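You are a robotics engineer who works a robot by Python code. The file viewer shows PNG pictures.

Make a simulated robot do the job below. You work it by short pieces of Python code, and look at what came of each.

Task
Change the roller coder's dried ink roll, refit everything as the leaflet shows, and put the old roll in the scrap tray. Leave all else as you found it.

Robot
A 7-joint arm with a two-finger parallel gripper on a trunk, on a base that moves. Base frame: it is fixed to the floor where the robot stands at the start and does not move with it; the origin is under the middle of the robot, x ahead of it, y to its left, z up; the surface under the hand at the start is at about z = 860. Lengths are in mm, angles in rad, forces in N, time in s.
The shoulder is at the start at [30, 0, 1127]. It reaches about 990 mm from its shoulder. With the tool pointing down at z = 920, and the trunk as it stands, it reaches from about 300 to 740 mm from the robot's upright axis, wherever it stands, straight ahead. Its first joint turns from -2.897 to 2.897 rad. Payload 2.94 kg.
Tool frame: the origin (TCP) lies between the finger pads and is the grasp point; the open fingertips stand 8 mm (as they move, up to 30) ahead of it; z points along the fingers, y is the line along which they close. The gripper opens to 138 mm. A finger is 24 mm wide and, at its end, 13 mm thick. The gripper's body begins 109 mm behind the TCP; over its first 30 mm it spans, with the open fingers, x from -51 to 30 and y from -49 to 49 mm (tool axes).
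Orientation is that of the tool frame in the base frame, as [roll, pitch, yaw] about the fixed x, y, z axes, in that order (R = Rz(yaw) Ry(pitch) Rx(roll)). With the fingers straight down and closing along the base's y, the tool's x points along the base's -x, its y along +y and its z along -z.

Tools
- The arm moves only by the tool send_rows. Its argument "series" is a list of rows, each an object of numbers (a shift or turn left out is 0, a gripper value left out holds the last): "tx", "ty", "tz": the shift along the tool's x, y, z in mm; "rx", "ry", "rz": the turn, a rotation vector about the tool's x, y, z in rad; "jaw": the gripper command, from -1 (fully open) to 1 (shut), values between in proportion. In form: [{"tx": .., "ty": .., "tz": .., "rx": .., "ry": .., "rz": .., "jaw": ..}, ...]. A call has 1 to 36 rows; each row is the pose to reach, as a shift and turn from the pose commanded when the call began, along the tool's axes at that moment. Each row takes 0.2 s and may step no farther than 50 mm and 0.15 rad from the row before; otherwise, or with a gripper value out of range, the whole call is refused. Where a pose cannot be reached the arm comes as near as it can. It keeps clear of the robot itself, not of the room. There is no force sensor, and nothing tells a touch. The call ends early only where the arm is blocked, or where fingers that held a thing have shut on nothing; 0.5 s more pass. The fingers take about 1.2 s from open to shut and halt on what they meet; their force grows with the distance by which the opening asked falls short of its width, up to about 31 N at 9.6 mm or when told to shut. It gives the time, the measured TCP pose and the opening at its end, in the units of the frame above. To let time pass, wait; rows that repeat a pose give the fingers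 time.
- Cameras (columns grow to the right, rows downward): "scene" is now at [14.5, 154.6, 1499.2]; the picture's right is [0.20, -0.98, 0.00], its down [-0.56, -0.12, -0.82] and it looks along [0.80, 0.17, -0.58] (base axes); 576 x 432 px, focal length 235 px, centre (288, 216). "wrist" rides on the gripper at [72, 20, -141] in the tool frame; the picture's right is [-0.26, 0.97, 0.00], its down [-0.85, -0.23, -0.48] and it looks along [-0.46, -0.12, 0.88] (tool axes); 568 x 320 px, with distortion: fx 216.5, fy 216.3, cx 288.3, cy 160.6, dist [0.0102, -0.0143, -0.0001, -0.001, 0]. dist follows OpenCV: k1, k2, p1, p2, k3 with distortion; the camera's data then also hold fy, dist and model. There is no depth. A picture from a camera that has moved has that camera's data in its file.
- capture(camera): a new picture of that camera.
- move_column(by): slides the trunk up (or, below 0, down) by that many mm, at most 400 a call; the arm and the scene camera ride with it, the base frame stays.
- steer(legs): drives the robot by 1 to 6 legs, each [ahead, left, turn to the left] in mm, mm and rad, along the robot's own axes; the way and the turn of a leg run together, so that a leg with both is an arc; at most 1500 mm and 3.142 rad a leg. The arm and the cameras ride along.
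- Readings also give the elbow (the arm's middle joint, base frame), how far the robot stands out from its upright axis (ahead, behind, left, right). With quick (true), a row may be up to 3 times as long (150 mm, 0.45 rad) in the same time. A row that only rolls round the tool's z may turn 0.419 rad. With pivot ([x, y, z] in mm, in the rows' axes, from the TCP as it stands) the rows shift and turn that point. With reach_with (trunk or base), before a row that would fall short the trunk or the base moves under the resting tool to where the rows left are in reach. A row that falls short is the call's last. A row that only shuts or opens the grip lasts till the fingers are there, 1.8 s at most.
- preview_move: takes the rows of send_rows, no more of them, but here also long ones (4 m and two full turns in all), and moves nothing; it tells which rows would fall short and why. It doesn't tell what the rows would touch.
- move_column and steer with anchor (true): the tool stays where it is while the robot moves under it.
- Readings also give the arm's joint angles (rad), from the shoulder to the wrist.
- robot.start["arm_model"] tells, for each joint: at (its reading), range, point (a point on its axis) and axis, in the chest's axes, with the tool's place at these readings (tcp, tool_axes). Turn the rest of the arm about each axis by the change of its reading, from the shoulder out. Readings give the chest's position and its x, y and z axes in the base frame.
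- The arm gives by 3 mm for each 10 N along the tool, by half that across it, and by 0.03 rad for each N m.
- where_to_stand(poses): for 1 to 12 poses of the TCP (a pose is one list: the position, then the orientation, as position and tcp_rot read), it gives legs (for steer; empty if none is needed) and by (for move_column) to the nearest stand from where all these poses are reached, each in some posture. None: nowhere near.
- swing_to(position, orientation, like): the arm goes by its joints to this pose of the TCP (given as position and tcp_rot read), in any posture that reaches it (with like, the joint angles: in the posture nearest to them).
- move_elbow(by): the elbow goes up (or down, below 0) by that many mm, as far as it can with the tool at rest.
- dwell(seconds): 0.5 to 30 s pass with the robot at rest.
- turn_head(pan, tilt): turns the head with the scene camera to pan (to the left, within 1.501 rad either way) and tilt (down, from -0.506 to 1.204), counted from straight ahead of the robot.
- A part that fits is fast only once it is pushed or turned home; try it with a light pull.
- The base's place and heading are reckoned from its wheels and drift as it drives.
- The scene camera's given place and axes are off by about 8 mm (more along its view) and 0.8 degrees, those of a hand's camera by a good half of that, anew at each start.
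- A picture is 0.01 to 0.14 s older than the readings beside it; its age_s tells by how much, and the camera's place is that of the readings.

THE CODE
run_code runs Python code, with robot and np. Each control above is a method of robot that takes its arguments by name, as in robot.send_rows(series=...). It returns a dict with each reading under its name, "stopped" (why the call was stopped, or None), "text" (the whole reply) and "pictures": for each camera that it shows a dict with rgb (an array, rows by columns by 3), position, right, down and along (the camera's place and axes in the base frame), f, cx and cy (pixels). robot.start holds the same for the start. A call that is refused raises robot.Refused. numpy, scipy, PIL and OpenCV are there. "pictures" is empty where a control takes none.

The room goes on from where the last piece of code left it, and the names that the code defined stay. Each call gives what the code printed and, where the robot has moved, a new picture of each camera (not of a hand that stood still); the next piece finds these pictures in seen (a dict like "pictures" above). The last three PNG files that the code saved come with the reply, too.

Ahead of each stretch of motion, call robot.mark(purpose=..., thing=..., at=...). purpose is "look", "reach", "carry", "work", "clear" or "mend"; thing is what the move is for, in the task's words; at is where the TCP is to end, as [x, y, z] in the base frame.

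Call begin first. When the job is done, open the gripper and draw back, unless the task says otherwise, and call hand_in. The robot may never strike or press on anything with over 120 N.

Request:
begin()

```text
The code runs in /workdir/runs/start0.
t: 0.0
position: [430.5, 38.2, 1056.4]
tcp_rot: [-3.142, 0.0, 3.141]
opening: 138.1
joint angles: [-0.129, 0.141, -0.038, 1.967, 0.007, 1.033, 0.087]
elbow: [114.0, 10.0, 1476.5]
trunk travel left (down, up): [-347.0, 107.0]
robot x, y, heading: [2.6, 2.0, -0.0]
stands out: [482.0, 283.0, 283.0, 283.0]
chest position: [0.4, -0.1, 1127.0]
chest axes: [[1.0, 0.0, 0.0], [0.0, 1.0, 0.0], [0.0, 0.0, 1.0]]
head pan, tilt: [0.204, 0.614]
at 0 s; pictures: scene, wrist
```

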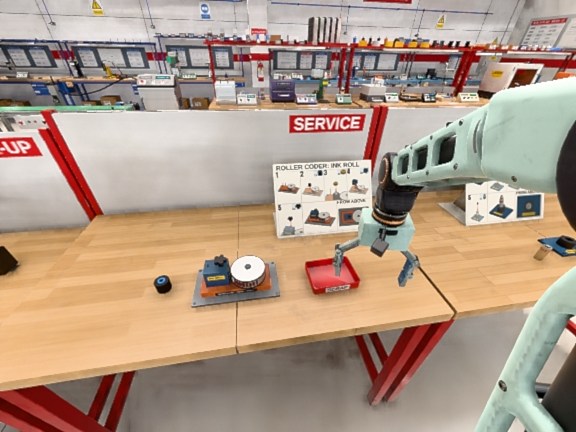

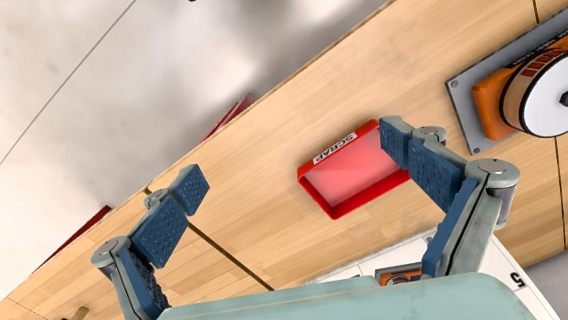

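```python
from PIL import Image
import cv2
s=robot.start
print({k:v for k,v in s.items() if k not in('pictures',)})
p=s['pictures']
for k in p: print(k,{a:b for a,b in p[k].items() if a!='rgb'})
def crop(pic,box,sc,name):
    im=Image.fromarray(pic['rgb'] if isinstance(pic,dict) else pic).crop(box)
    im=im.resize((im.width*sc,im.height*sc),Image.LANCZOS); im.save(name)
crop(p['scene'],(265,150,385,245),9,'a.png')
crop(p['scene'],(140,240,300,320),7,'b.png')
```

```text
{'stopped': None, 'text': 't: 0.0\nposition: [430.5, 38.2, 1056.4]\ntcp_rot: [-3.142, 0.0, 3.141]\nopening: 138.1\njoint angles: [-0.129, 0.141, -0.038, 1.967, 0.007, 1.033, 0.087]\nelbow: [114.0, 10.0, 1476.5]\ntrunk travel left (down, up): [-347.0, 107.0]\nrobot x, y, heading: [2.6, 2.0, -0.0]\nstands out: [482.0, 283.0, 283.0, 283.0]\nchest position: [0.4, -0.1, 1127.0]\nchest axes: [[1.0, 0.0, 0.0], [0.0, 1.0, 0.0], [0.0, 0.0, 1.0]]\nhead pan, tilt: [0.204, 0.614]', 't': 0.0, 'position': [430.5, 38.2, 1056.4], 'tcp_rot': [-3.142, 0.0, 3.141], 'opening': 138.1, 'joint angles': [-0.129, 0.141, -0.038, 1.967, 0.007, 1.033, 0.087], 'elbow': [114.0, 10.0, 1476.5], 'trunk travel left (down, up)': [-347.0, 107.0], 'robot x, y, heading': [2.6, 2.0, -0.0], 'stands out': [482.0, 283.0, 283.0, 283.0], 'chest position': [0.4, -0.1, 1127.0], 'chest axes': [[1.0, 0.0, 0.0], [0.0, 1.0, 0.0], [0.0, 0.0, 1.0]], 'head pan, tilt': [0.204, 0.614], 'arm_model': {'at': [-0.13003, 0.14067, -0.03927, 1.96699, 0.00663, 1.03393, 0.08762], 'range': [[-2.86234, 2.86234], [-1.46608, 2.05949], [-2.56563, 2.56563], [0.03491, 2.56563], [-2.86234, 2.86234], [-2.00713, 2.00713], [-3.00197, 3.00197]], 'point': [[30.0, 0.0, -140.0], [30.0, 0.0, 0.0], [45.0, 2.0, 106.9], [113.8, 9.6, 351.6], [227.1, 19.8, 323.8], [430.8, 37.7, 202.1],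 [430.8, 37.8, 132.1]], 'axis': [[0.0, 0.0, -1.0], [-0.1296, 0.9916, 0.0], [0.1391, 0.0182, 0.9901], [-0.091, 0.9958, -0.0055], [0.856, 0.0754, -0.5114], [-0.0876, 0.9962, 0.0003], [0.0001, 0.0003, -1.0]], 'slides': [False, False, False, False, False, False, False], 'tcp': [430.9, 37.8, -69.9], 'tool_axes': [[-1.0, -0.0002, -0.0001], [-0.0002, 1.0, 0.0003], [0.0001, 0.0003, -1.0]]}}
scene {'position': array([  14.5,  154.6, 1499.2]), 'right': array([ 0.203 , -0.9792,  0.    ]), 'down': array([-0.5639, -0.1169, -0.8175]), 'along': array([ 0.8005,  0.166 , -0.5759]), 'f': 234.7, 'cx': 288.0, 'cy': 216.0, 'age_s': 0.033}
wrist {'position': array([ 359.5,   58. , 1197.4]), 'right': array([0.2617, 0.9651, 0.001 ]), 'down': array([ 0.8486, -0.2306,  0.4761]), 'along': array([ 0.4598, -0.1238, -0.8794]), 'f': 216.5, 'cx': 288.3, 'cy': 160.6, 'fy': 216.3, 'dist': array([ 0.0102, -0.0143, -0.0001, -0.001 ,  0.    ]), 'model': 'radial', 'age_s': 0.032}
at 0 s; pictures: a.png, b.png
```

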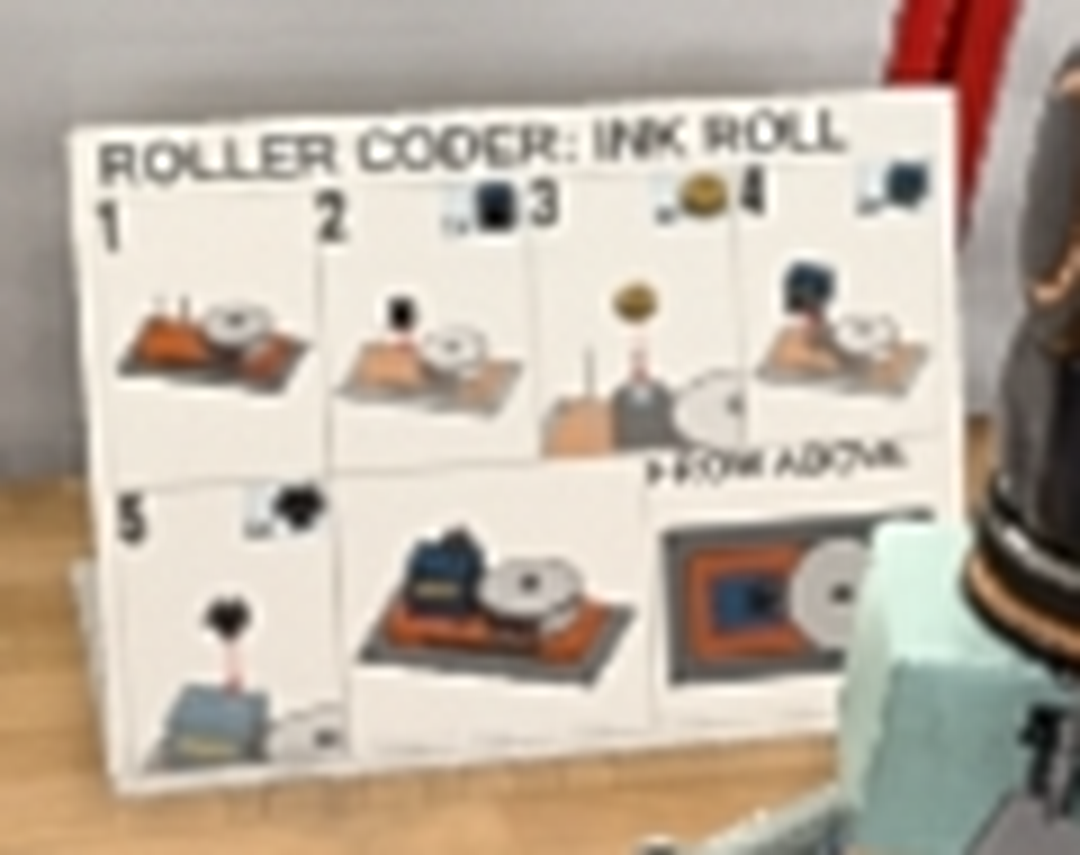

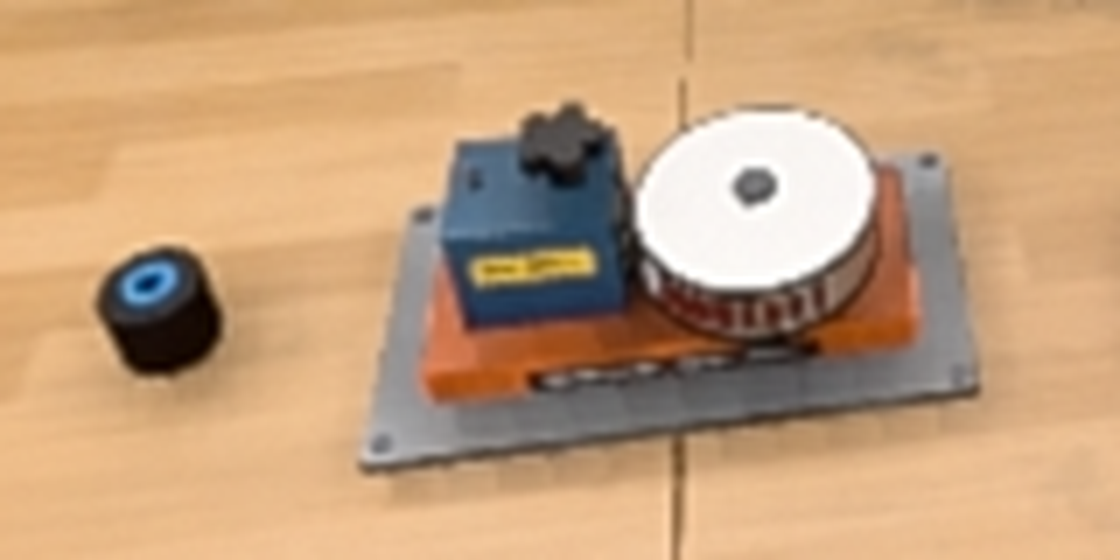

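```python
from scipy.spatial.transform import Rotation as Rot
np.set_printoptions(precision=3,suppress=True)
def ray(pic,u,v):
    if 'dist' in pic:
        K=np.array([[pic['f'],0,pic['cx']],[0,pic['fy'],pic['cy']],[0,0,1]])
        x,y=cv2.undistortPoints(np.array([[[u,v]]],float),K,np.array(pic['dist']))[0,0]
    else:
        x=(u-pic['cx'])/pic['f']; y=(v-pic['cy'])/pic['f']
    d=np.array(pic['along'])+x*np.array(pic['right'])+y*np.array(pic['down'])
    return np.array(pic['position'],float),d/np.linalg.norm(d)
def onz(pic,u,v,z):
    o,d=ray(pic,u,v); return o+d*(z-o[2])/d[2]
def proj(pic,P):
    P=np.atleast_2d(np.array(P,float))-pic['position']
    c=np.stack([P@pic['right'],P@pic['down'],P@pic['along']],1)
    if 'dist' in pic:
        K=np.array([[pic['f'],0,pic['cx']],[0,pic['fy'],pic['cy']],[0,0,1]])
        return cv2.projectPoints(c,np.zeros(3),np.zeros(3),K,np.array(pic['dist']))[0][:,0].squeeze()
    return np.stack([pic['cx']+pic['f']*c[:,0]/c[:,2],pic['cy']+pic['f']*c[:,1]/c[:,2]],1).squeeze()
def tri(obs):
    A=np.zeros((3,3));b=np.zeros(3);R=[]
    for pic,u,v in obs:
        o,d=ray(pic,u,v);M=np.eye(3)-np.outer(d,d);A+=M;b+=M@o;R.append((o,M))
    P=np.linalg.solve(A,b);return P,[round(float(np.linalg.norm(M@(P-o))),2) for o,M in R]
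S0=p['scene'];W0=p['wrist']
def c2(u,v): return 140+u/7-.5,240+v/7-.5
for n,(u,v),z in [('plate FL',c2(362,468),862),('plate FR',c2(978,390),862),('plate BR',c2(945,150),866),('plate BL',c2(410,205),866),('roll bottom',c2(170,345),860),('roll top',c2(148,285),895),('knob',c2(563,135),960),('wheel',c2(755,187),930),('cover FL bot',c2(468,328),885),('cover FR bot',c2(625,312),885),('tray',(332,277),862),('leaf BL',(278,238),862),('leaf BR',(372,231),862),('edge',(237,349),860),('edge',(452,314),860),('edge',(5,385),860),('back',(237,205),860)]:
    print(n,onz(S0,u,v,z))
crop(W0,(400,0,568,170),6,'a.png')
crop(W0,(280,200,568,320),4,'b.png')
```

```text
plate FL [372.003 530.066 862.   ]
plate FR [465.257 276.681 862.   ]
plate BR [603.16  327.465 866.   ]
plate BL [511.128 583.73  866.   ]
roll bottom [413.841 653.973 860.   ]
roll top [419.578 657.389 895.   ]
knob [489.655 473.46  960.   ]
wheel [503.26  390.039 930.   ]
cover FL bot [434.09 507.41 885.  ]
cover FR bot [457.003 441.032 885.   ]
tray [573.803 115.839 862.   ]
leaf BL [736.132 346.741 862.   ]
leaf BR [863.679 -40.097 862.   ]
edge [283.203 346.843 860.   ]
edge [ 507.107 -240.552  860.   ]
edge [ 96.655 847.58  860.   ]
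back [945.286 611.491 860.   ]
at 0 s; pictures: a.png, b.png
```

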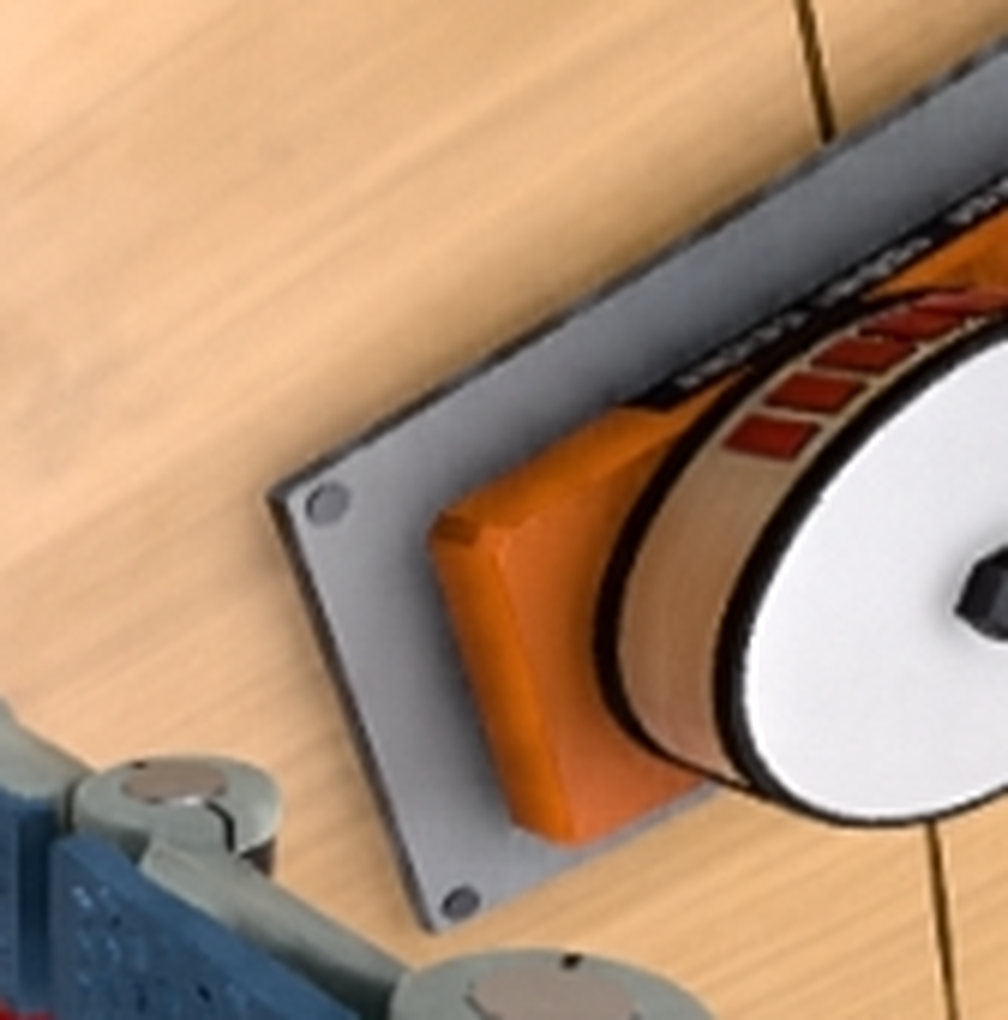

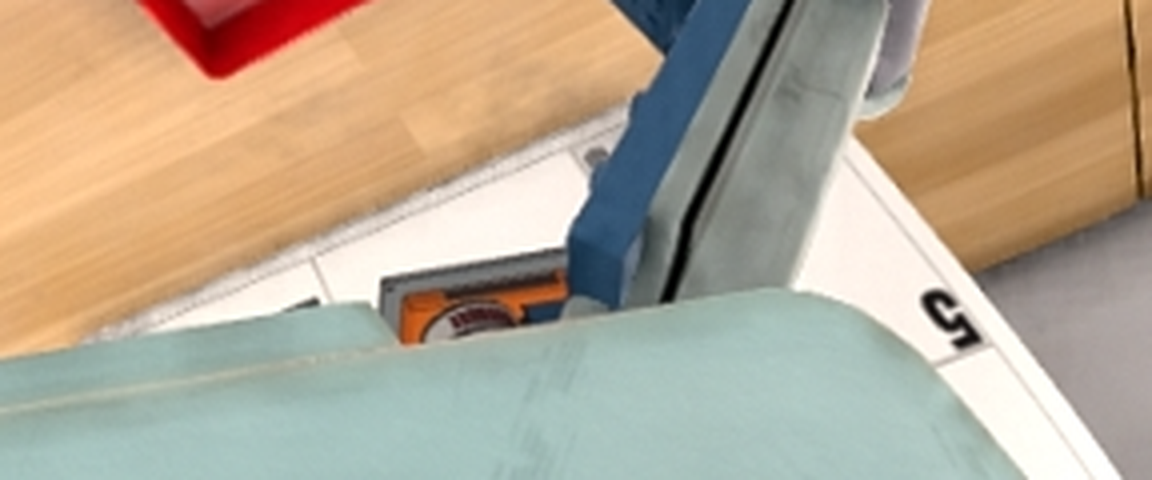

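```python
for z in (1050,1075,1100,1125):
    a=onz(S0,272.3,163.8,z);b=onz(S0,370.6,159,z);print(z,a,b,np.linalg.norm(a-b))
print(onz(S0,277.5,237.7,866))
print(tri([(S0,*c2(978,390)),(W0,400+272/6-.5,497/6-.5)]))
print(tri([(S0,*c2(929,160)),(W0,400+460/6-.5,902/6-.5)]))
print(tri([(S0,*c2(960,378)),(W0,400+327/6-.5,502/6-.5)]))
print(tri([(S0,*c2(755,187)),(W0,400+1005/6-.5,597/6-.5)]))
R0=Rot.from_euler('xyz',s['tcp_rot']).as_matrix();P0=np.array(s['position'])
CAMP=R0.T@(W0['position']-P0);CAMR=R0.T@np.stack([W0['right'],W0['down'],W0['along']],1)
print(CAMP,CAMR)
def wcam(P,R):
    c=dict(W0);c['position']=np.array(P)+R@CAMP;M=R@CAMR;c['right'],c['down'],c['along']=M.T;return c
def Rdown(yaw,tilt=0,side=0):
    # yaw: heading of tool's -x ; tilt>0: fingers point ahead
    return Rot.from_euler('z',yaw).as_matrix()@Rot.from_euler('y',-tilt).as_matrix()@Rot.from_euler('x',side).as_matrix()@np.diag([-1.,1,-1])
def rpy(R): return Rot.from_matrix(R).as_euler('xyz').tolist()
print(robot.where_to_stand(poses=[[490,473,950]+rpy(Rdown(.36)),[417,655,880]+rpy(Rdown(.36)),[574,116,885]+rpy(Rdown(0.)),[490,473,1060]+rpy(Rdown(.36))]))
```

```text
1050 [1054.451  448.12  1050.   ] [1215.465  -24.228 1050.   ] 499.0370542672623
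1075 [ 996.573  431.785 1075.   ] [1148.626  -14.275 1075.   ] 471.26339808586965
1100 [ 938.695  415.449 1100.   ] [1081.787   -4.322 1100.   ] 443.4897419044771
1125 [ 880.817  399.113 1125.   ] [1014.948    5.63  1125.   ] 415.71608572308446
[733.032 348.014 866.   ]
(array([474.559, 278.717, 847.025]), [1.27, 1.27])
(array([607.988, 338.011, 850.698]), [0.44, 0.44])
(array([476.89 , 288.266, 852.027]), [0.1, 0.1])
(array([512.3  , 394.402, 919.289]), [0.12, 0.12])
[  71.012   19.815 -140.992] [[-0.261 -0.849 -0.46 ]
 [ 0.965 -0.23  -0.124]
 [-0.001 -0.476  0.879]]
{'stopped': None, 'text': 'legs: [[150.0, 150.0, 0.0]]\nby: 0.0', 'legs': [[150.0, 150.0, 0.0]], 'by': 0.0, 'pictures': {}}
at 0 s; pictures: scene, wrist
```

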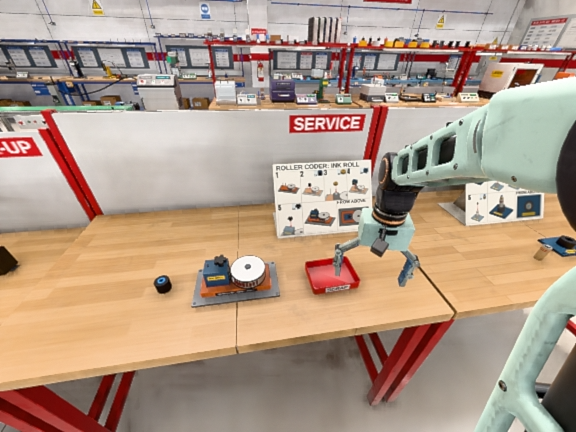

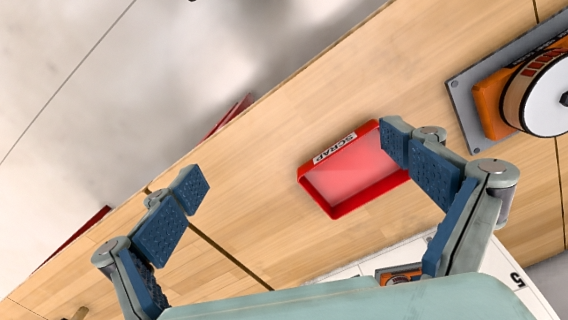

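```python
from scipy.spatial.transform import Slerp
from PIL import ImageDraw
last=dict(s)
def pose(r=None):
    r=r or last
    return np.array(r['position'],float),Rot.from_euler('xyz',r['tcp_rot']).as_matrix()
def jawof(w): return float(np.clip(1-2*w/138.,-1,1))
def mkrows(wps,jaw=None,step=40,rstep=0.13,start=None,jaw0=None,blend=25):
    Ps,Rs=start or pose()
    pts=[Ps]+[np.array(w[0],float) for w in wps]
    rs=[Rs]
    for w in wps: rs.append(rs[-1] if len(w)<2 or w[1] is None else w[1])
    cost=[max(np.linalg.norm(pts[i+1]-pts[i])/step,Rot.from_matrix(rs[i].T@rs[i+1]).magnitude()/rstep,1e-3) for i in range(len(wps))]
    c=np.r_[0,np.cumsum(cost)]
    n=int(np.ceil(c[-1]+1.0))
    w=np.ones(n); w[0]=.5; w[-1]=.5
    t=np.clip(np.cumsum(w)/w.sum()*c[-1],0,c[-1])
    sl=Slerp(c,Rot.from_matrix(rs));pts=np.array(pts)
    f=lambda x:np.array([np.interp(x,c,pts[:,k]) for k in range(3)])
    rows=[]
    for i,x in enumerate(t):
        h=min(blend/step,x,c[-1]-x)
        P=np.mean([f(x+e) for e in np.linspace(-h,h,9)],0)
        d=Rs.T@(P-Ps);rv=Rot.from_matrix(Rs.T@sl(x).as_matrix()).as_rotvec()
        row=dict(zip(['tx','ty','tz','rx','ry','rz'],map(float,np.r_[d,rv])))
        if jaw is not None:
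            row['jaw']=float(jaw if jaw0 is None else jaw0+(jaw-jaw0)*min(1,(i+1)/max(1,n*.7)))
        rows.append(row)
    return rows
def show(r):
    print({k:r.get(k) for k in('t','position','tcp_rot','opening','joint angles','stopped','chest position','robot x, y, heading')})
def send(rows,**k):
    global last
    r=robot.send_rows(series=rows,**k);last=r;show(r);return r
def go(*wps,**k): return send(mkrows(wps,**k))
LF=np.array([[745,351,850],[877,-43,850],[1015,6,1125],[880,399,1125]])
ims=[]
for P,yaw,t in [((650,85,1130),.40,.95),((690,100,1150),.40,.95),((690,100,1130),.42,1.05),((700,100,1180),.42,.9)]:
    c=wcam(P,Rdown(yaw,t));q=proj(c,LF)
    im=Image.fromarray(W0['rgb']);ImageDraw.Draw(im).polygon([tuple(x) for x in q],outline='red',width=3);ims.append(np.array(im))
    print(c['position'],robot.preview_move(series=mkrows([(P,Rdown(yaw,t))]))['text'])
Image.fromarray(np.vstack([np.hstack(ims[:2]),np.hstack(ims[2:])])).save('a.png')
```

```text
[ 498.606   42.505 1154.251] every row is in reach
[ 538.606   57.505 1174.251] every row is in reach
[ 537.987   53.817 1138.556] every row is in reach
[ 550.771   55.06  1212.017] every row is in reach
at 0 s; pictures: scene, wrist, a.png
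```

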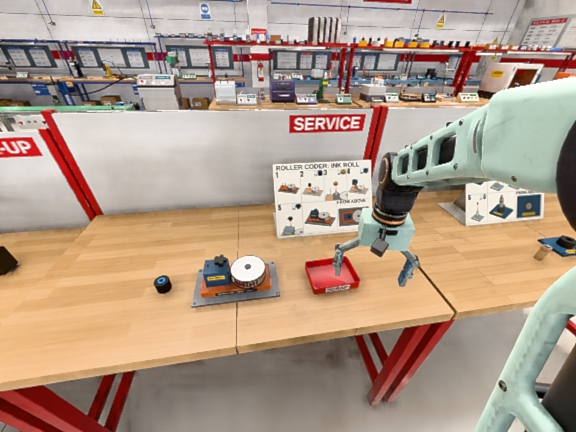

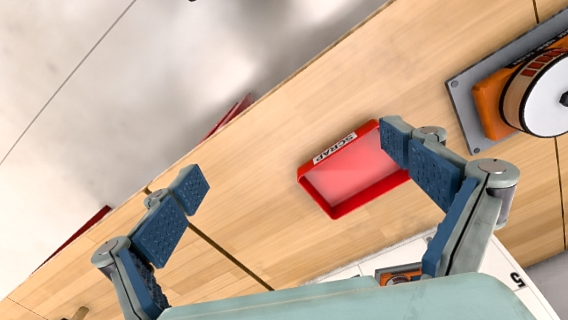

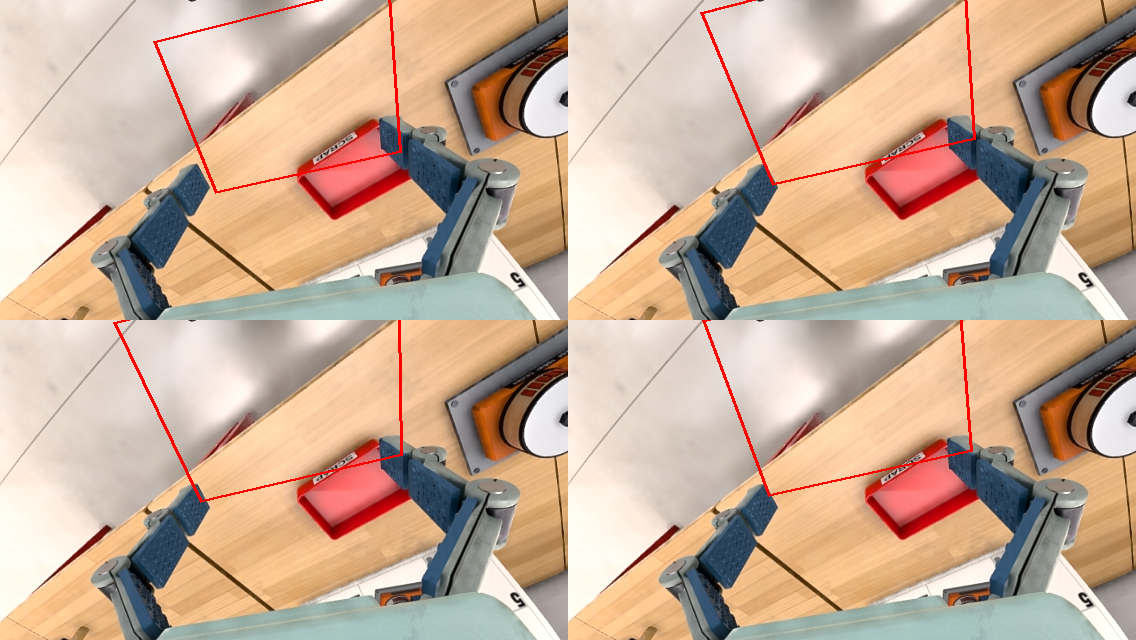

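```python
ims=[]
for P,yaw,t in [((700,125,1080),.42,.8),((720,135,1080),.42,.75),((700,130,1060),.42,.85),((720,140,1110),.42,.7)]:
    c=wcam(P,Rdown(yaw,t));q=proj(c,LF)
    im=Image.fromarray(W0['rgb']);ImageDraw.Draw(im).polygon([tuple(x) for x in q],outline='red',width=3);ims.append(np.array(im))
    print(c['position'])
Image.fromarray(np.vstack([np.hstack(ims[:2]),np.hstack(ims[2:])])).save('a.png')
```

```text
[ 554.394   81.678 1127.289]
[ 576.724   92.719 1134.758]
[ 552.408   85.791 1099.703]
[ 579.392   98.91  1172.09 ]
at 0 s; pictures: a.png
```

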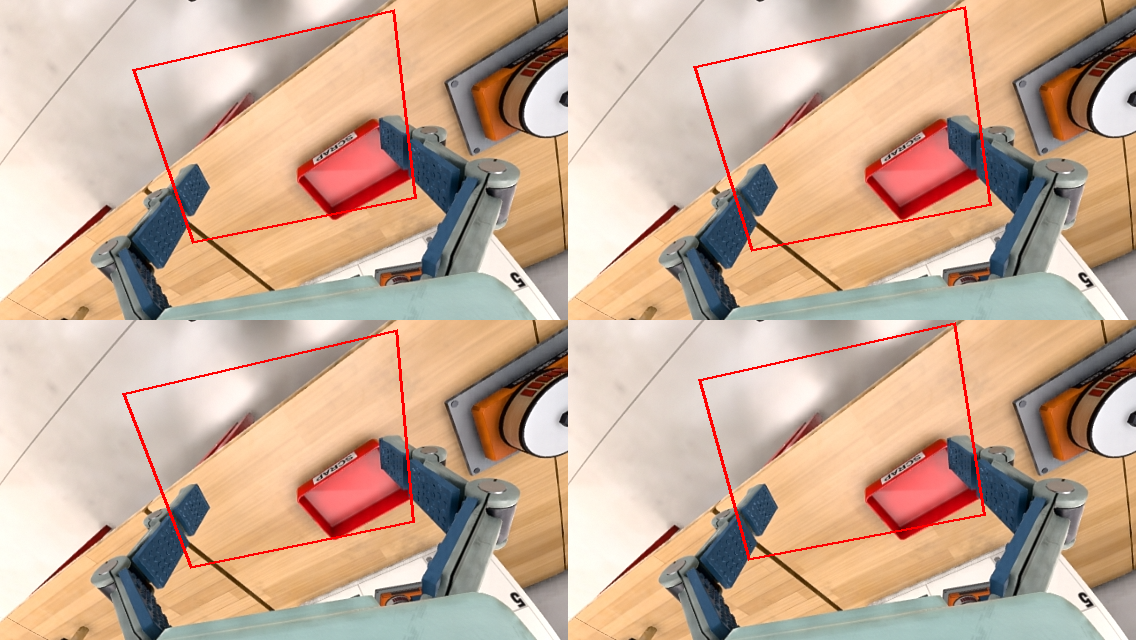

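```python
P=[732,120,1105]
robot.mark(purpose='look',thing='leaflet',at=P)
r=go((P,Rdown(.41,.73)))
W1=r['pictures'].get('wrist') or robot.capture(camera='wrist')['pictures']['wrist']
print(r['pictures'].keys())
im=Image.fromarray(W1['rgb']).resize((568*4,320*4),Image.LANCZOS).rotate(180-13,Image.BICUBIC)
im.crop((450,250,1800,1280)).save('a.png')
```

```text
{'t': 2.3, 'position': [732.0, 120.4, 1105.5], 'tcp_rot': [-3.138, 0.724, -2.731], 'opening': 138.1, 'joint angles': [0.047, 0.52, 0.195, 1.484, 0.255, 0.464, -0.51], 'stopped': None, 'chest position': [0.3, -0.2, 1127.0], 'robot x, y, heading': [2.6, 2.0, -0.0]}
dict_keys([])
at 2 s; pictures: scene, wrist, a.png
```

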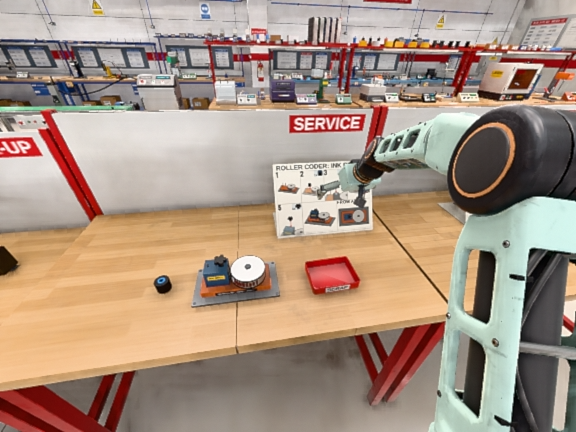

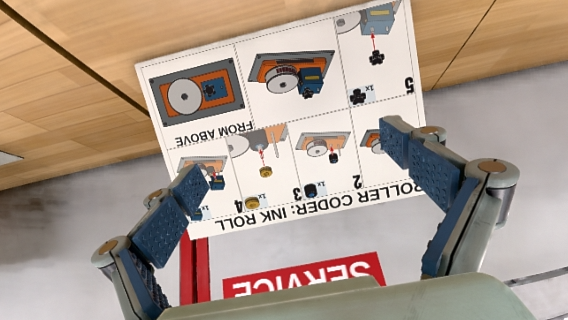

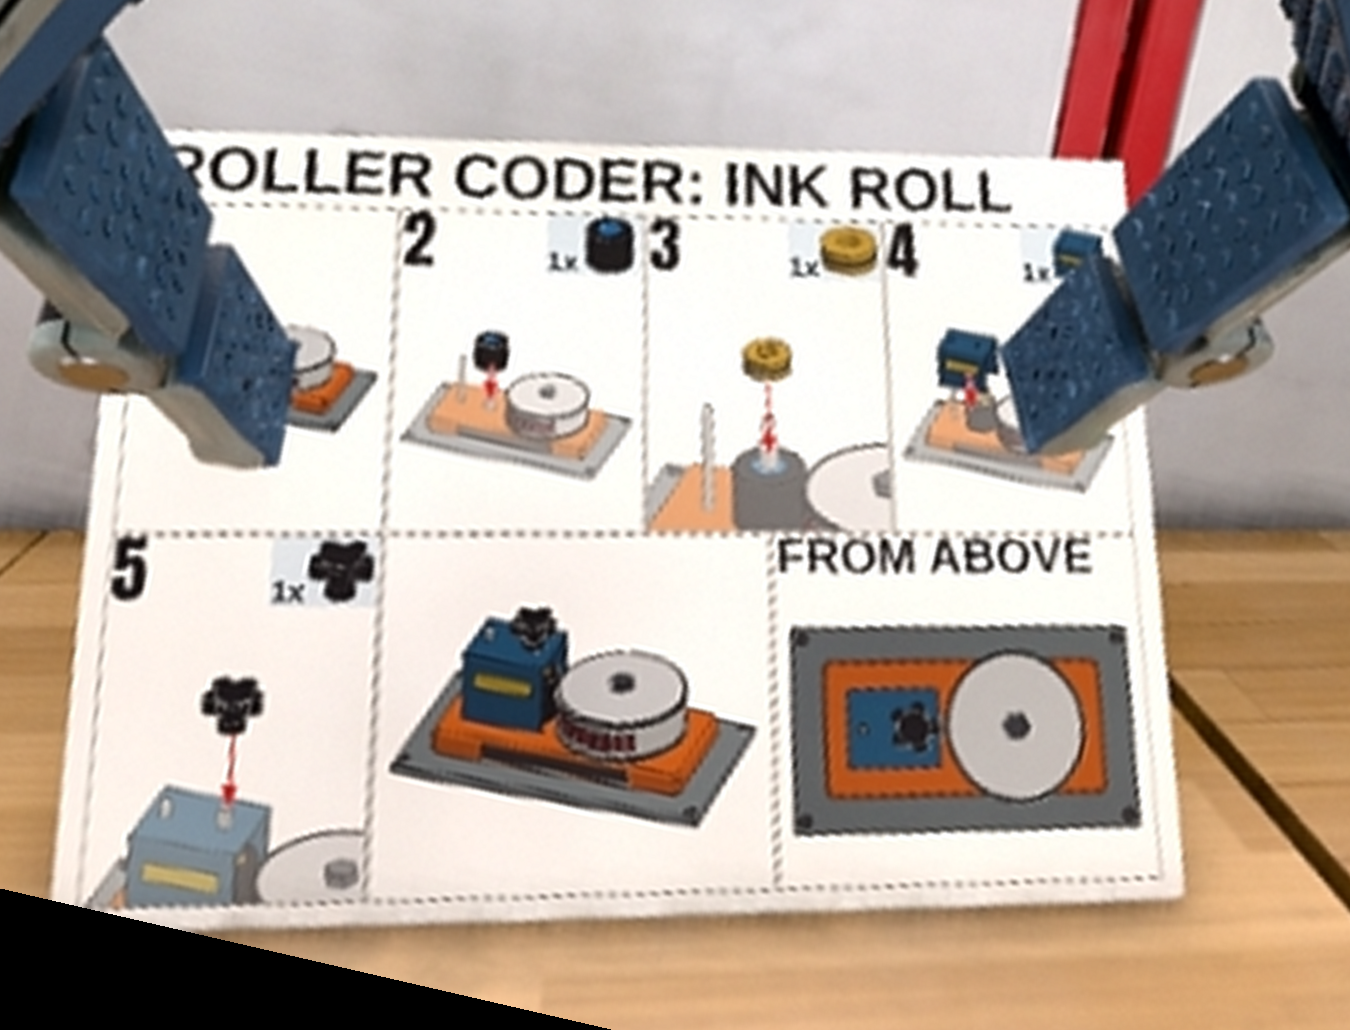

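```python
S1=seen['scene']
big=Image.fromarray(((W1['rgb'].astype(float)+seen['wrist']['rgb'])/2).astype(np.uint8)).resize((568*10,320*10),Image.BICUBIC).rotate(180-13,Image.BICUBIC)
def bx(a,b,c,d): return tuple(int(x*2.5) for x in (a+450,b+250,c+450,d+250))
big.crop(bx(390,200,1120,540)).save('a.png')
big.crop(bx(80,520,780,920)).save('b.png')
big.crop(bx(770,600,1160,860)).save('c.png')
```

```text
at 2 s; pictures: a.png, b.png, c.png
```

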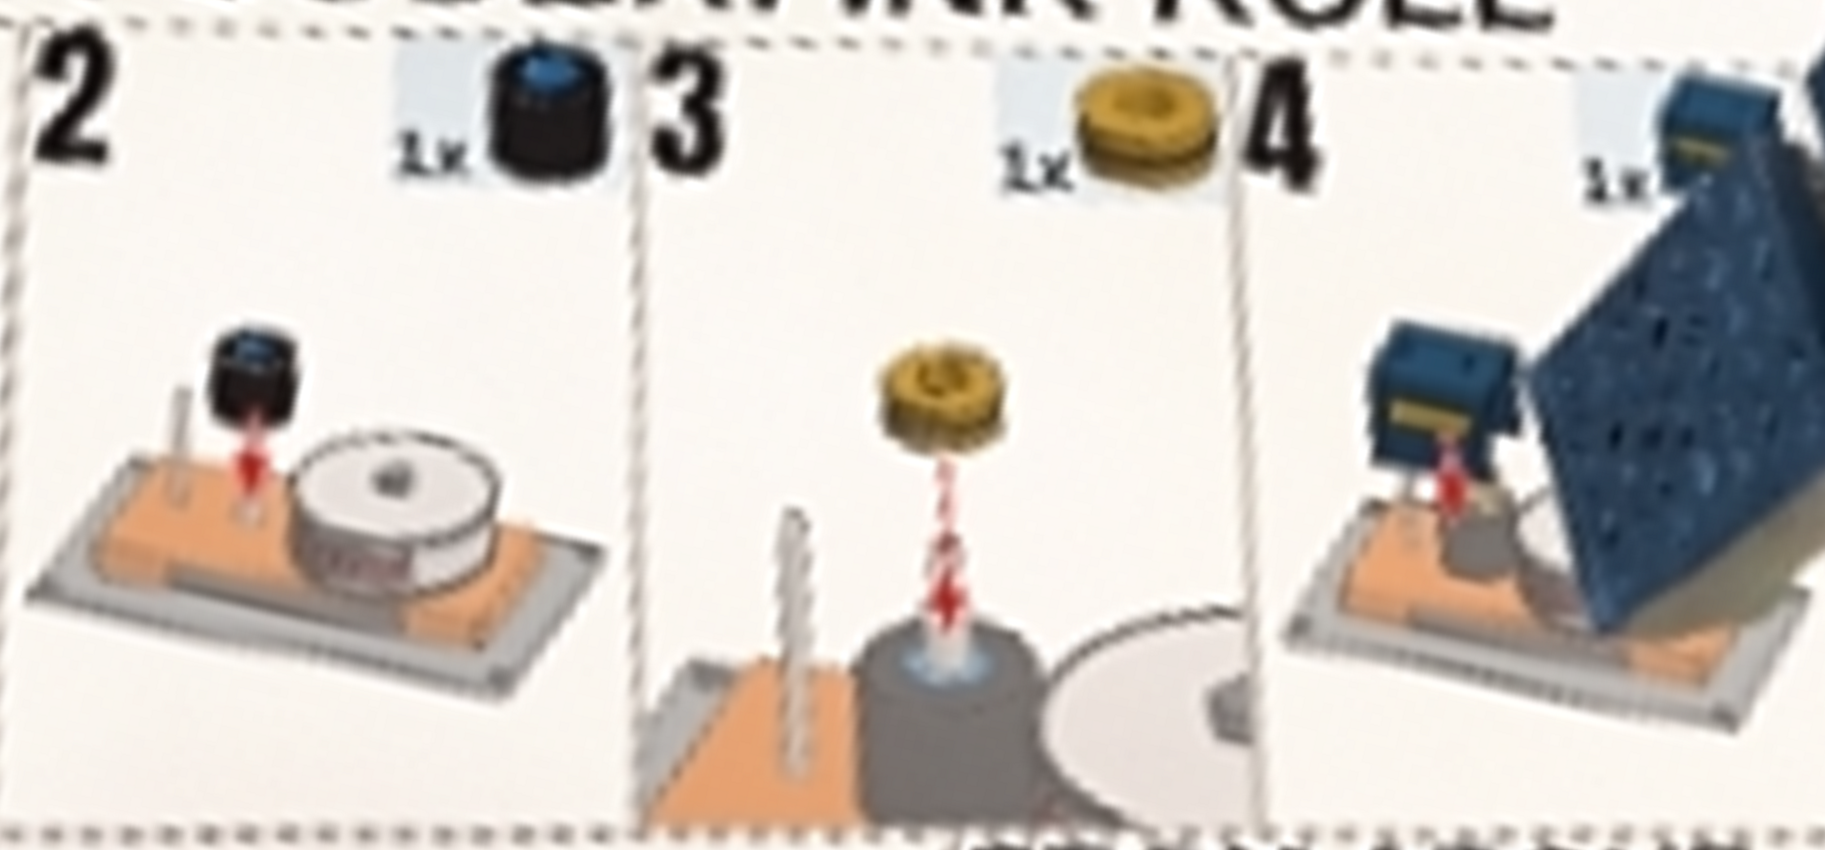

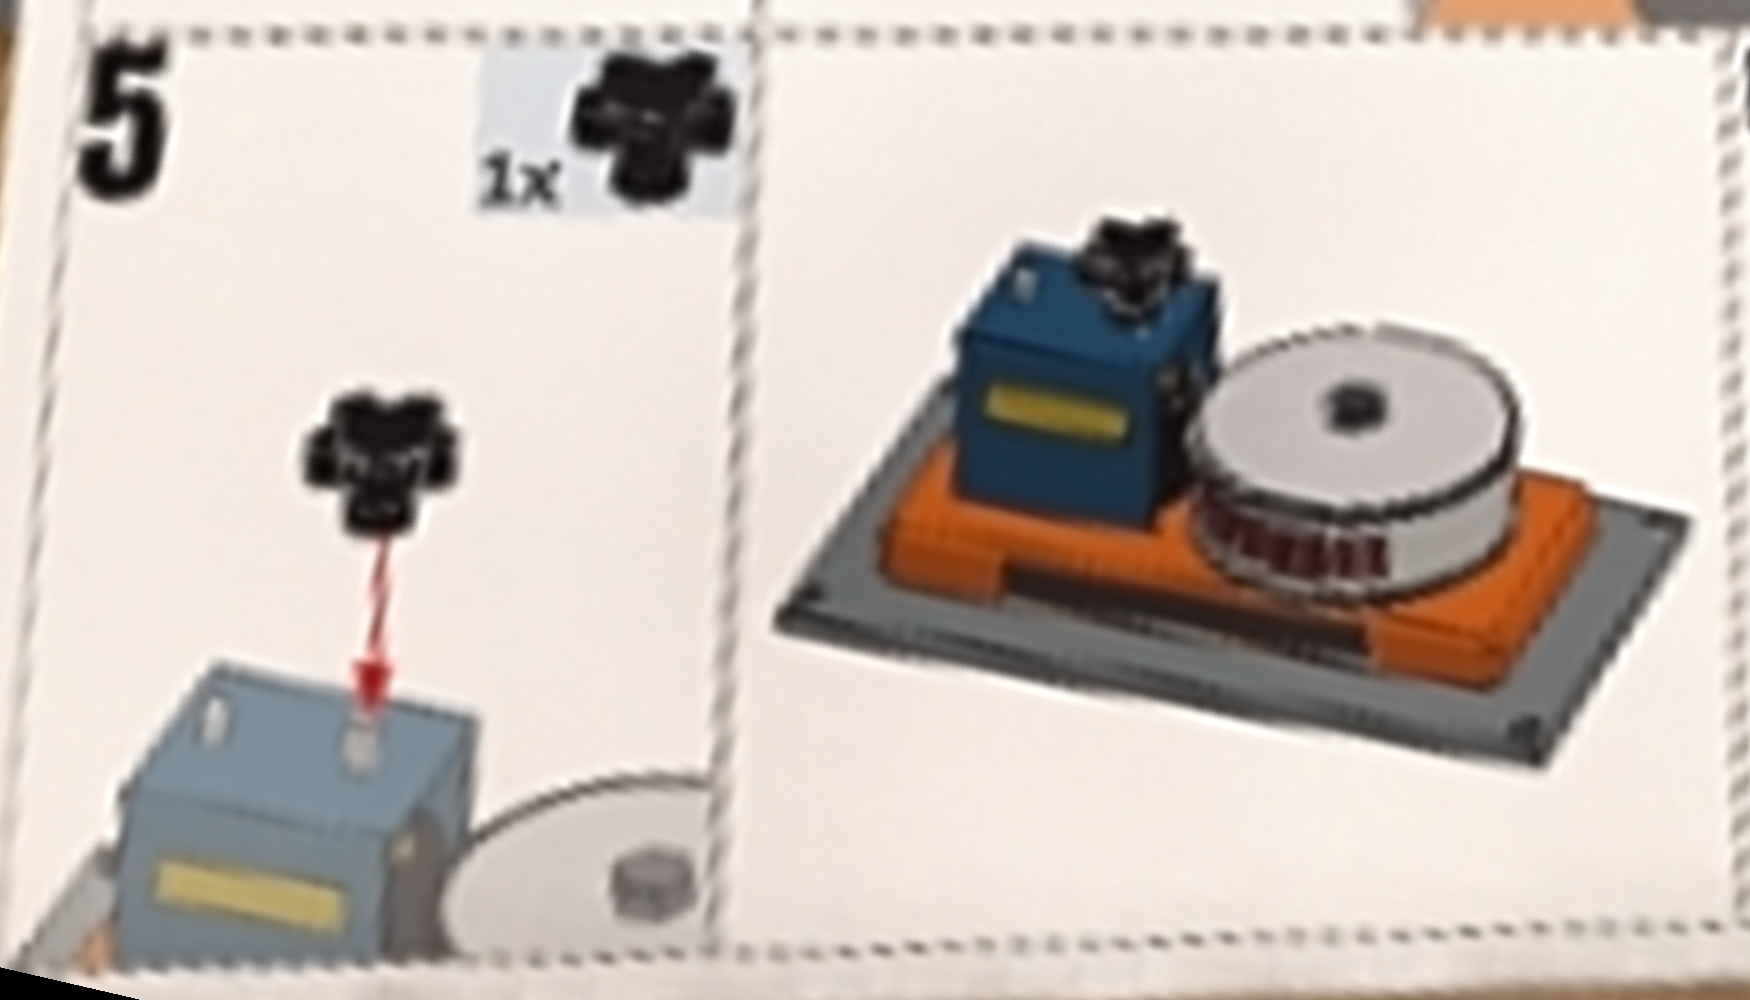

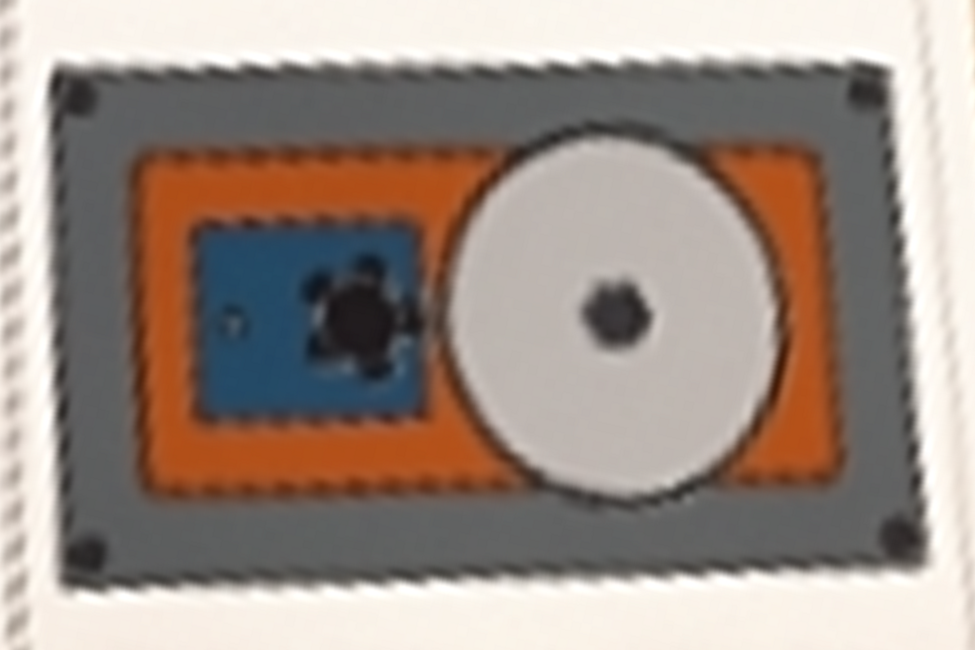

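```python
robot.mark(purpose='reach',thing='roller coder',at=[630,578,1105])
r=robot.steer(legs=[[15,205,0.36]]);last=r;print(r['text'])
r=robot.turn_head(pan=-0.05,tilt=0.78);last=r;show(r)
```

```text
t: 4.8
position: [622.3, 571.3, 1104.5]
tcp_rot: [-3.14, 0.726, -2.371]
opening: 138.1
joint angles: [0.049, 0.518, 0.197, 1.489, 0.257, 0.459, -0.51]
elbow: [202.5, 282.6, 1423.9]
trunk travel left (down, up): [-347.0, 107.0]
robot x, y, heading: [-23.0, 200.6, 0.359]
stands out: [778.0, 283.0, 283.0, 283.0]
chest position: [-21.1, 199.2, 1126.7]
chest axes: [[0.9352, 0.3542, 0.0], [-0.3542, 0.9352, 0.0003], [0.0001, -0.0003, 1.0]]
head pan, tilt: [0.204, 0.614]
{'t': 5.9, 'position': [621.3, 572.8, 1105.8], 'tcp_rot': [-3.141, 0.726, -2.371], 'opening': 138.1, 'joint angles': [0.051, 0.52, 0.199, 1.489, 0.257, 0.459, -0.511], 'stopped': None, 'chest position': [-21.3, 199.7, 1126.7], 'robot x, y, heading': [-23.1, 200.8, 0.361]}
at 6 s; pictures: scene, wrist
```

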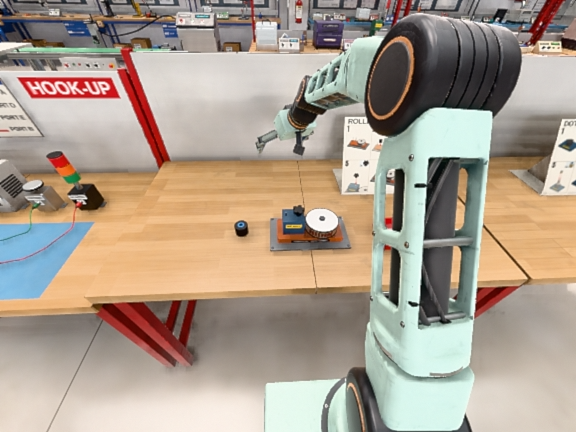

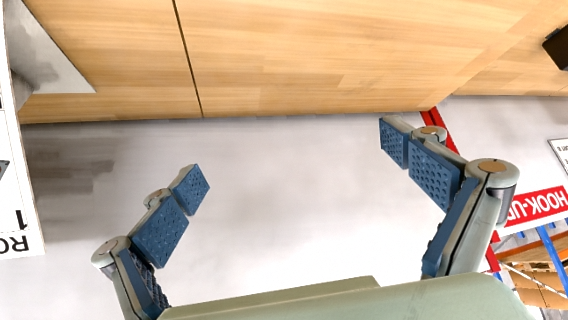

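```python
S2=seen['scene']
crop(S2,(225,195,365,260),8,'a.png')
def cap(c='wrist'):
    r=robot.capture(camera=c);pic=dict(r['pictures'][c]);pic['P'],pic['R']=pose(r) if 'position' in r else pose();pic['open']=r.get('opening',last['opening']);return pic
print(onz(S2,298.5,208.5,952))
robot.mark(purpose='reach',thing='star knob',at=[496,478,965])
r=go(([530,512,1060],Rdown(1.15)))
W2=cap()
crop(W2,(0,0,568,320),3,'b.png')
```

```text
[497.186 468.423 952.   ]
{'t': 8.1, 'position': [532.0, 511.8, 1060.2], 'tcp_rot': [3.142, -0.003, -1.992], 'opening': 138.1, 'joint angles': [-0.103, 0.691, 0.099, 1.122, -0.068, 1.33, -0.59], 'stopped': None, 'chest position': [-21.3, 199.7, 1126.7], 'robot x, y, heading': [-23.1, 200.8, 0.361]}
at 8 s; pictures: scene, wrist, a.png, b.png
```

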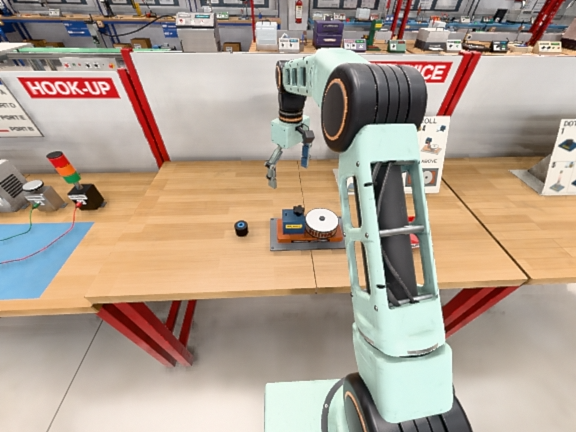

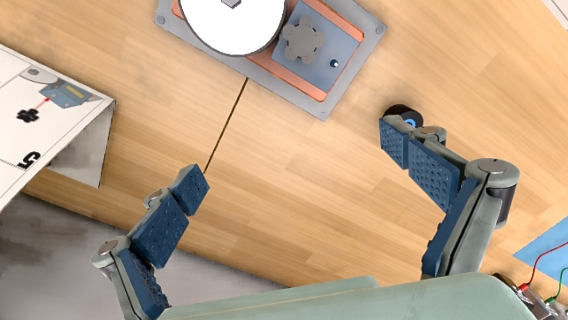

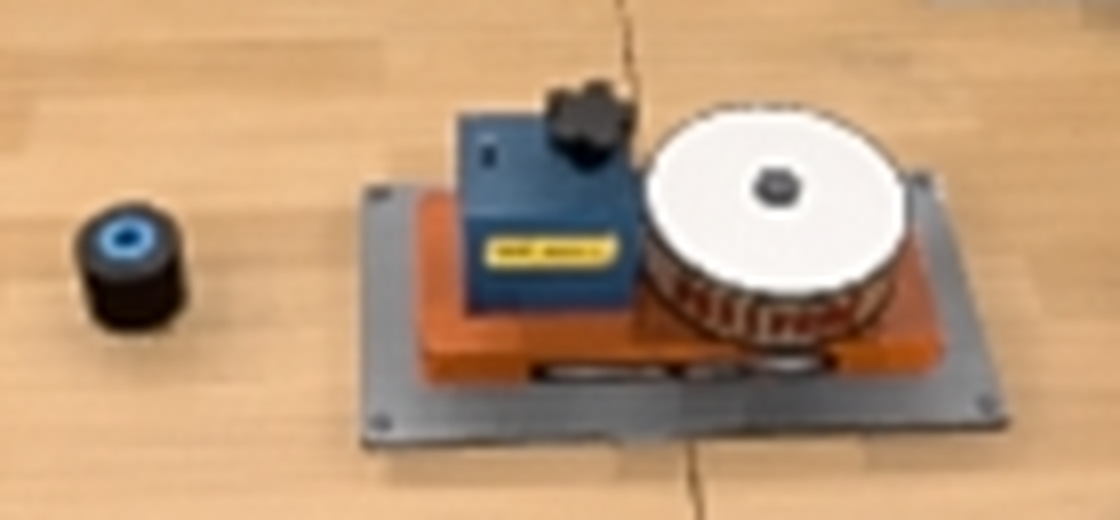

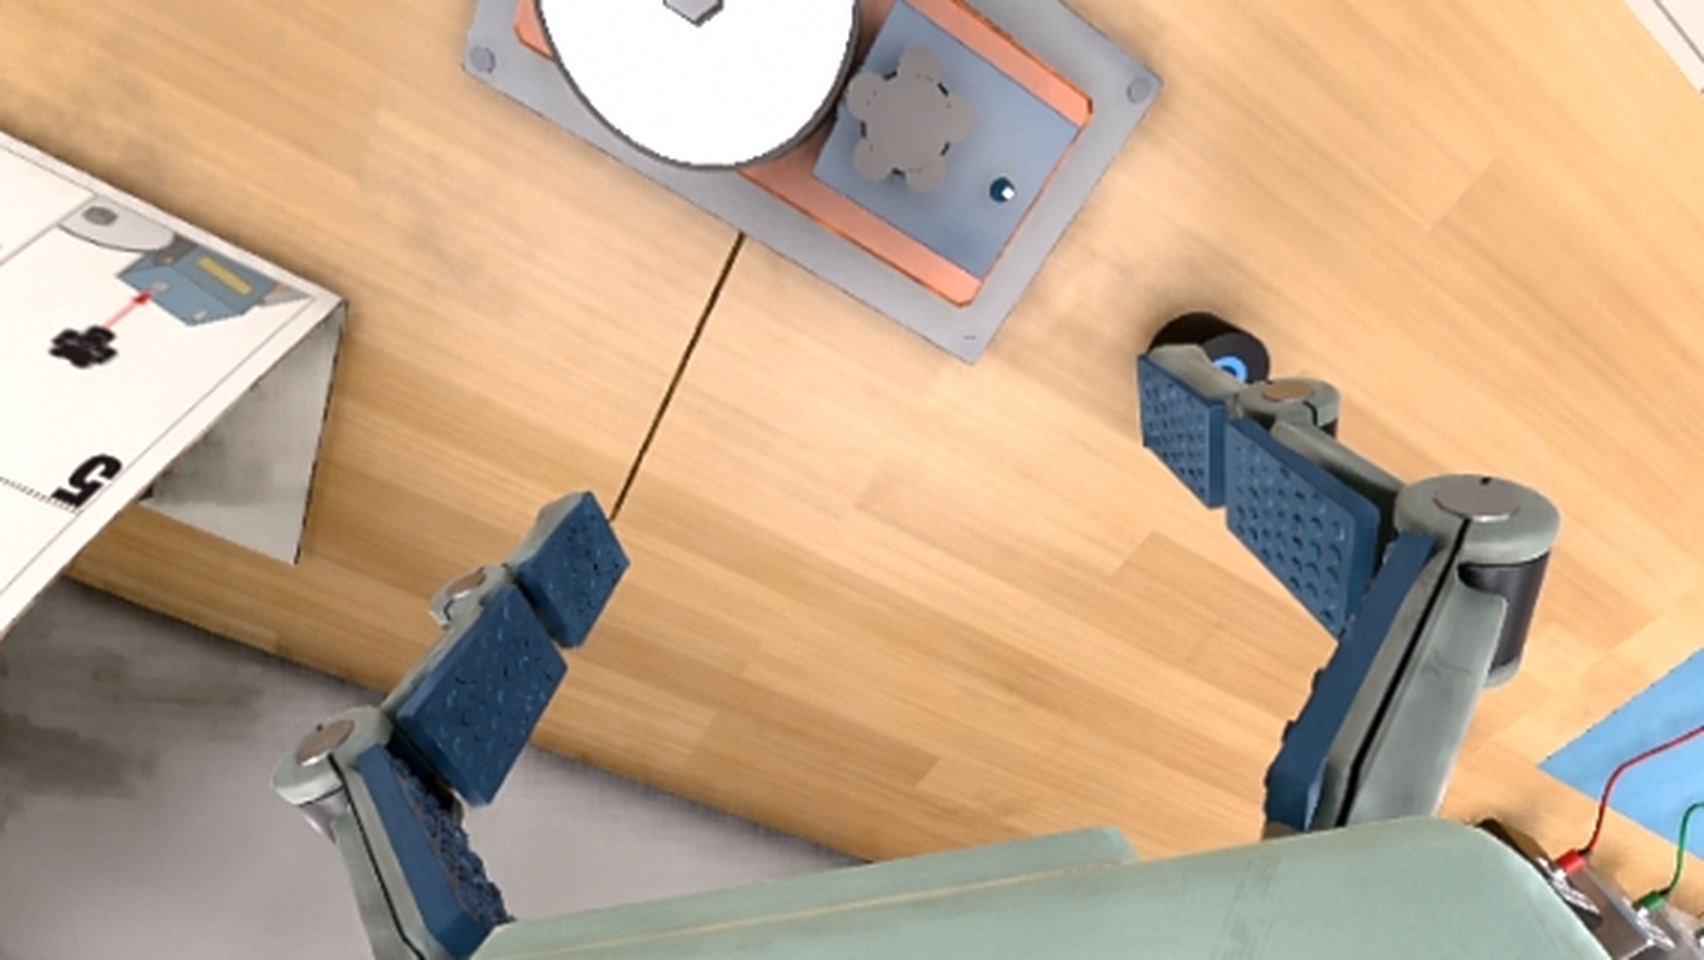

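```python
def zoom(pic,box,sc,name,marks=(),gamma=1.0,grid=10):
    a=(pic['rgb'] if isinstance(pic,dict) else pic).astype(float)
    a=(255*(a/255)**gamma).astype(np.uint8)
    im=Image.fromarray(a).crop(box);im=im.resize((im.width*sc,im.height*sc),Image.BICUBIC)
    d=ImageDraw.Draw(im)
    for u,v in marks:
        x,y=(u+.5-box[0])*sc,(v+.5-box[1])*sc;d.ellipse((x-1.5,y-1.5,x+1.5,y+1.5),fill=(0,255,0))
    im.save(name)
    return lambda x,y:(box[0]+x/sc-.5,box[1]+y/sc-.5)
z2=zoom(W2,(260,0,400,130),9,'a.png')
zl=zoom(W1,(150,150,230,230),10,'b.png')
zr=zoom(W1,(365,105,445,185),10,'c.png')
print(W2['P'],W2['R'].T@(W2['position']-W2['P']))
```

```text
[ 532.   511.8 1060.2] [  72.835   20.207 -140.19 ]
at 8 s; pictures: a.png, b.png, c.png
```

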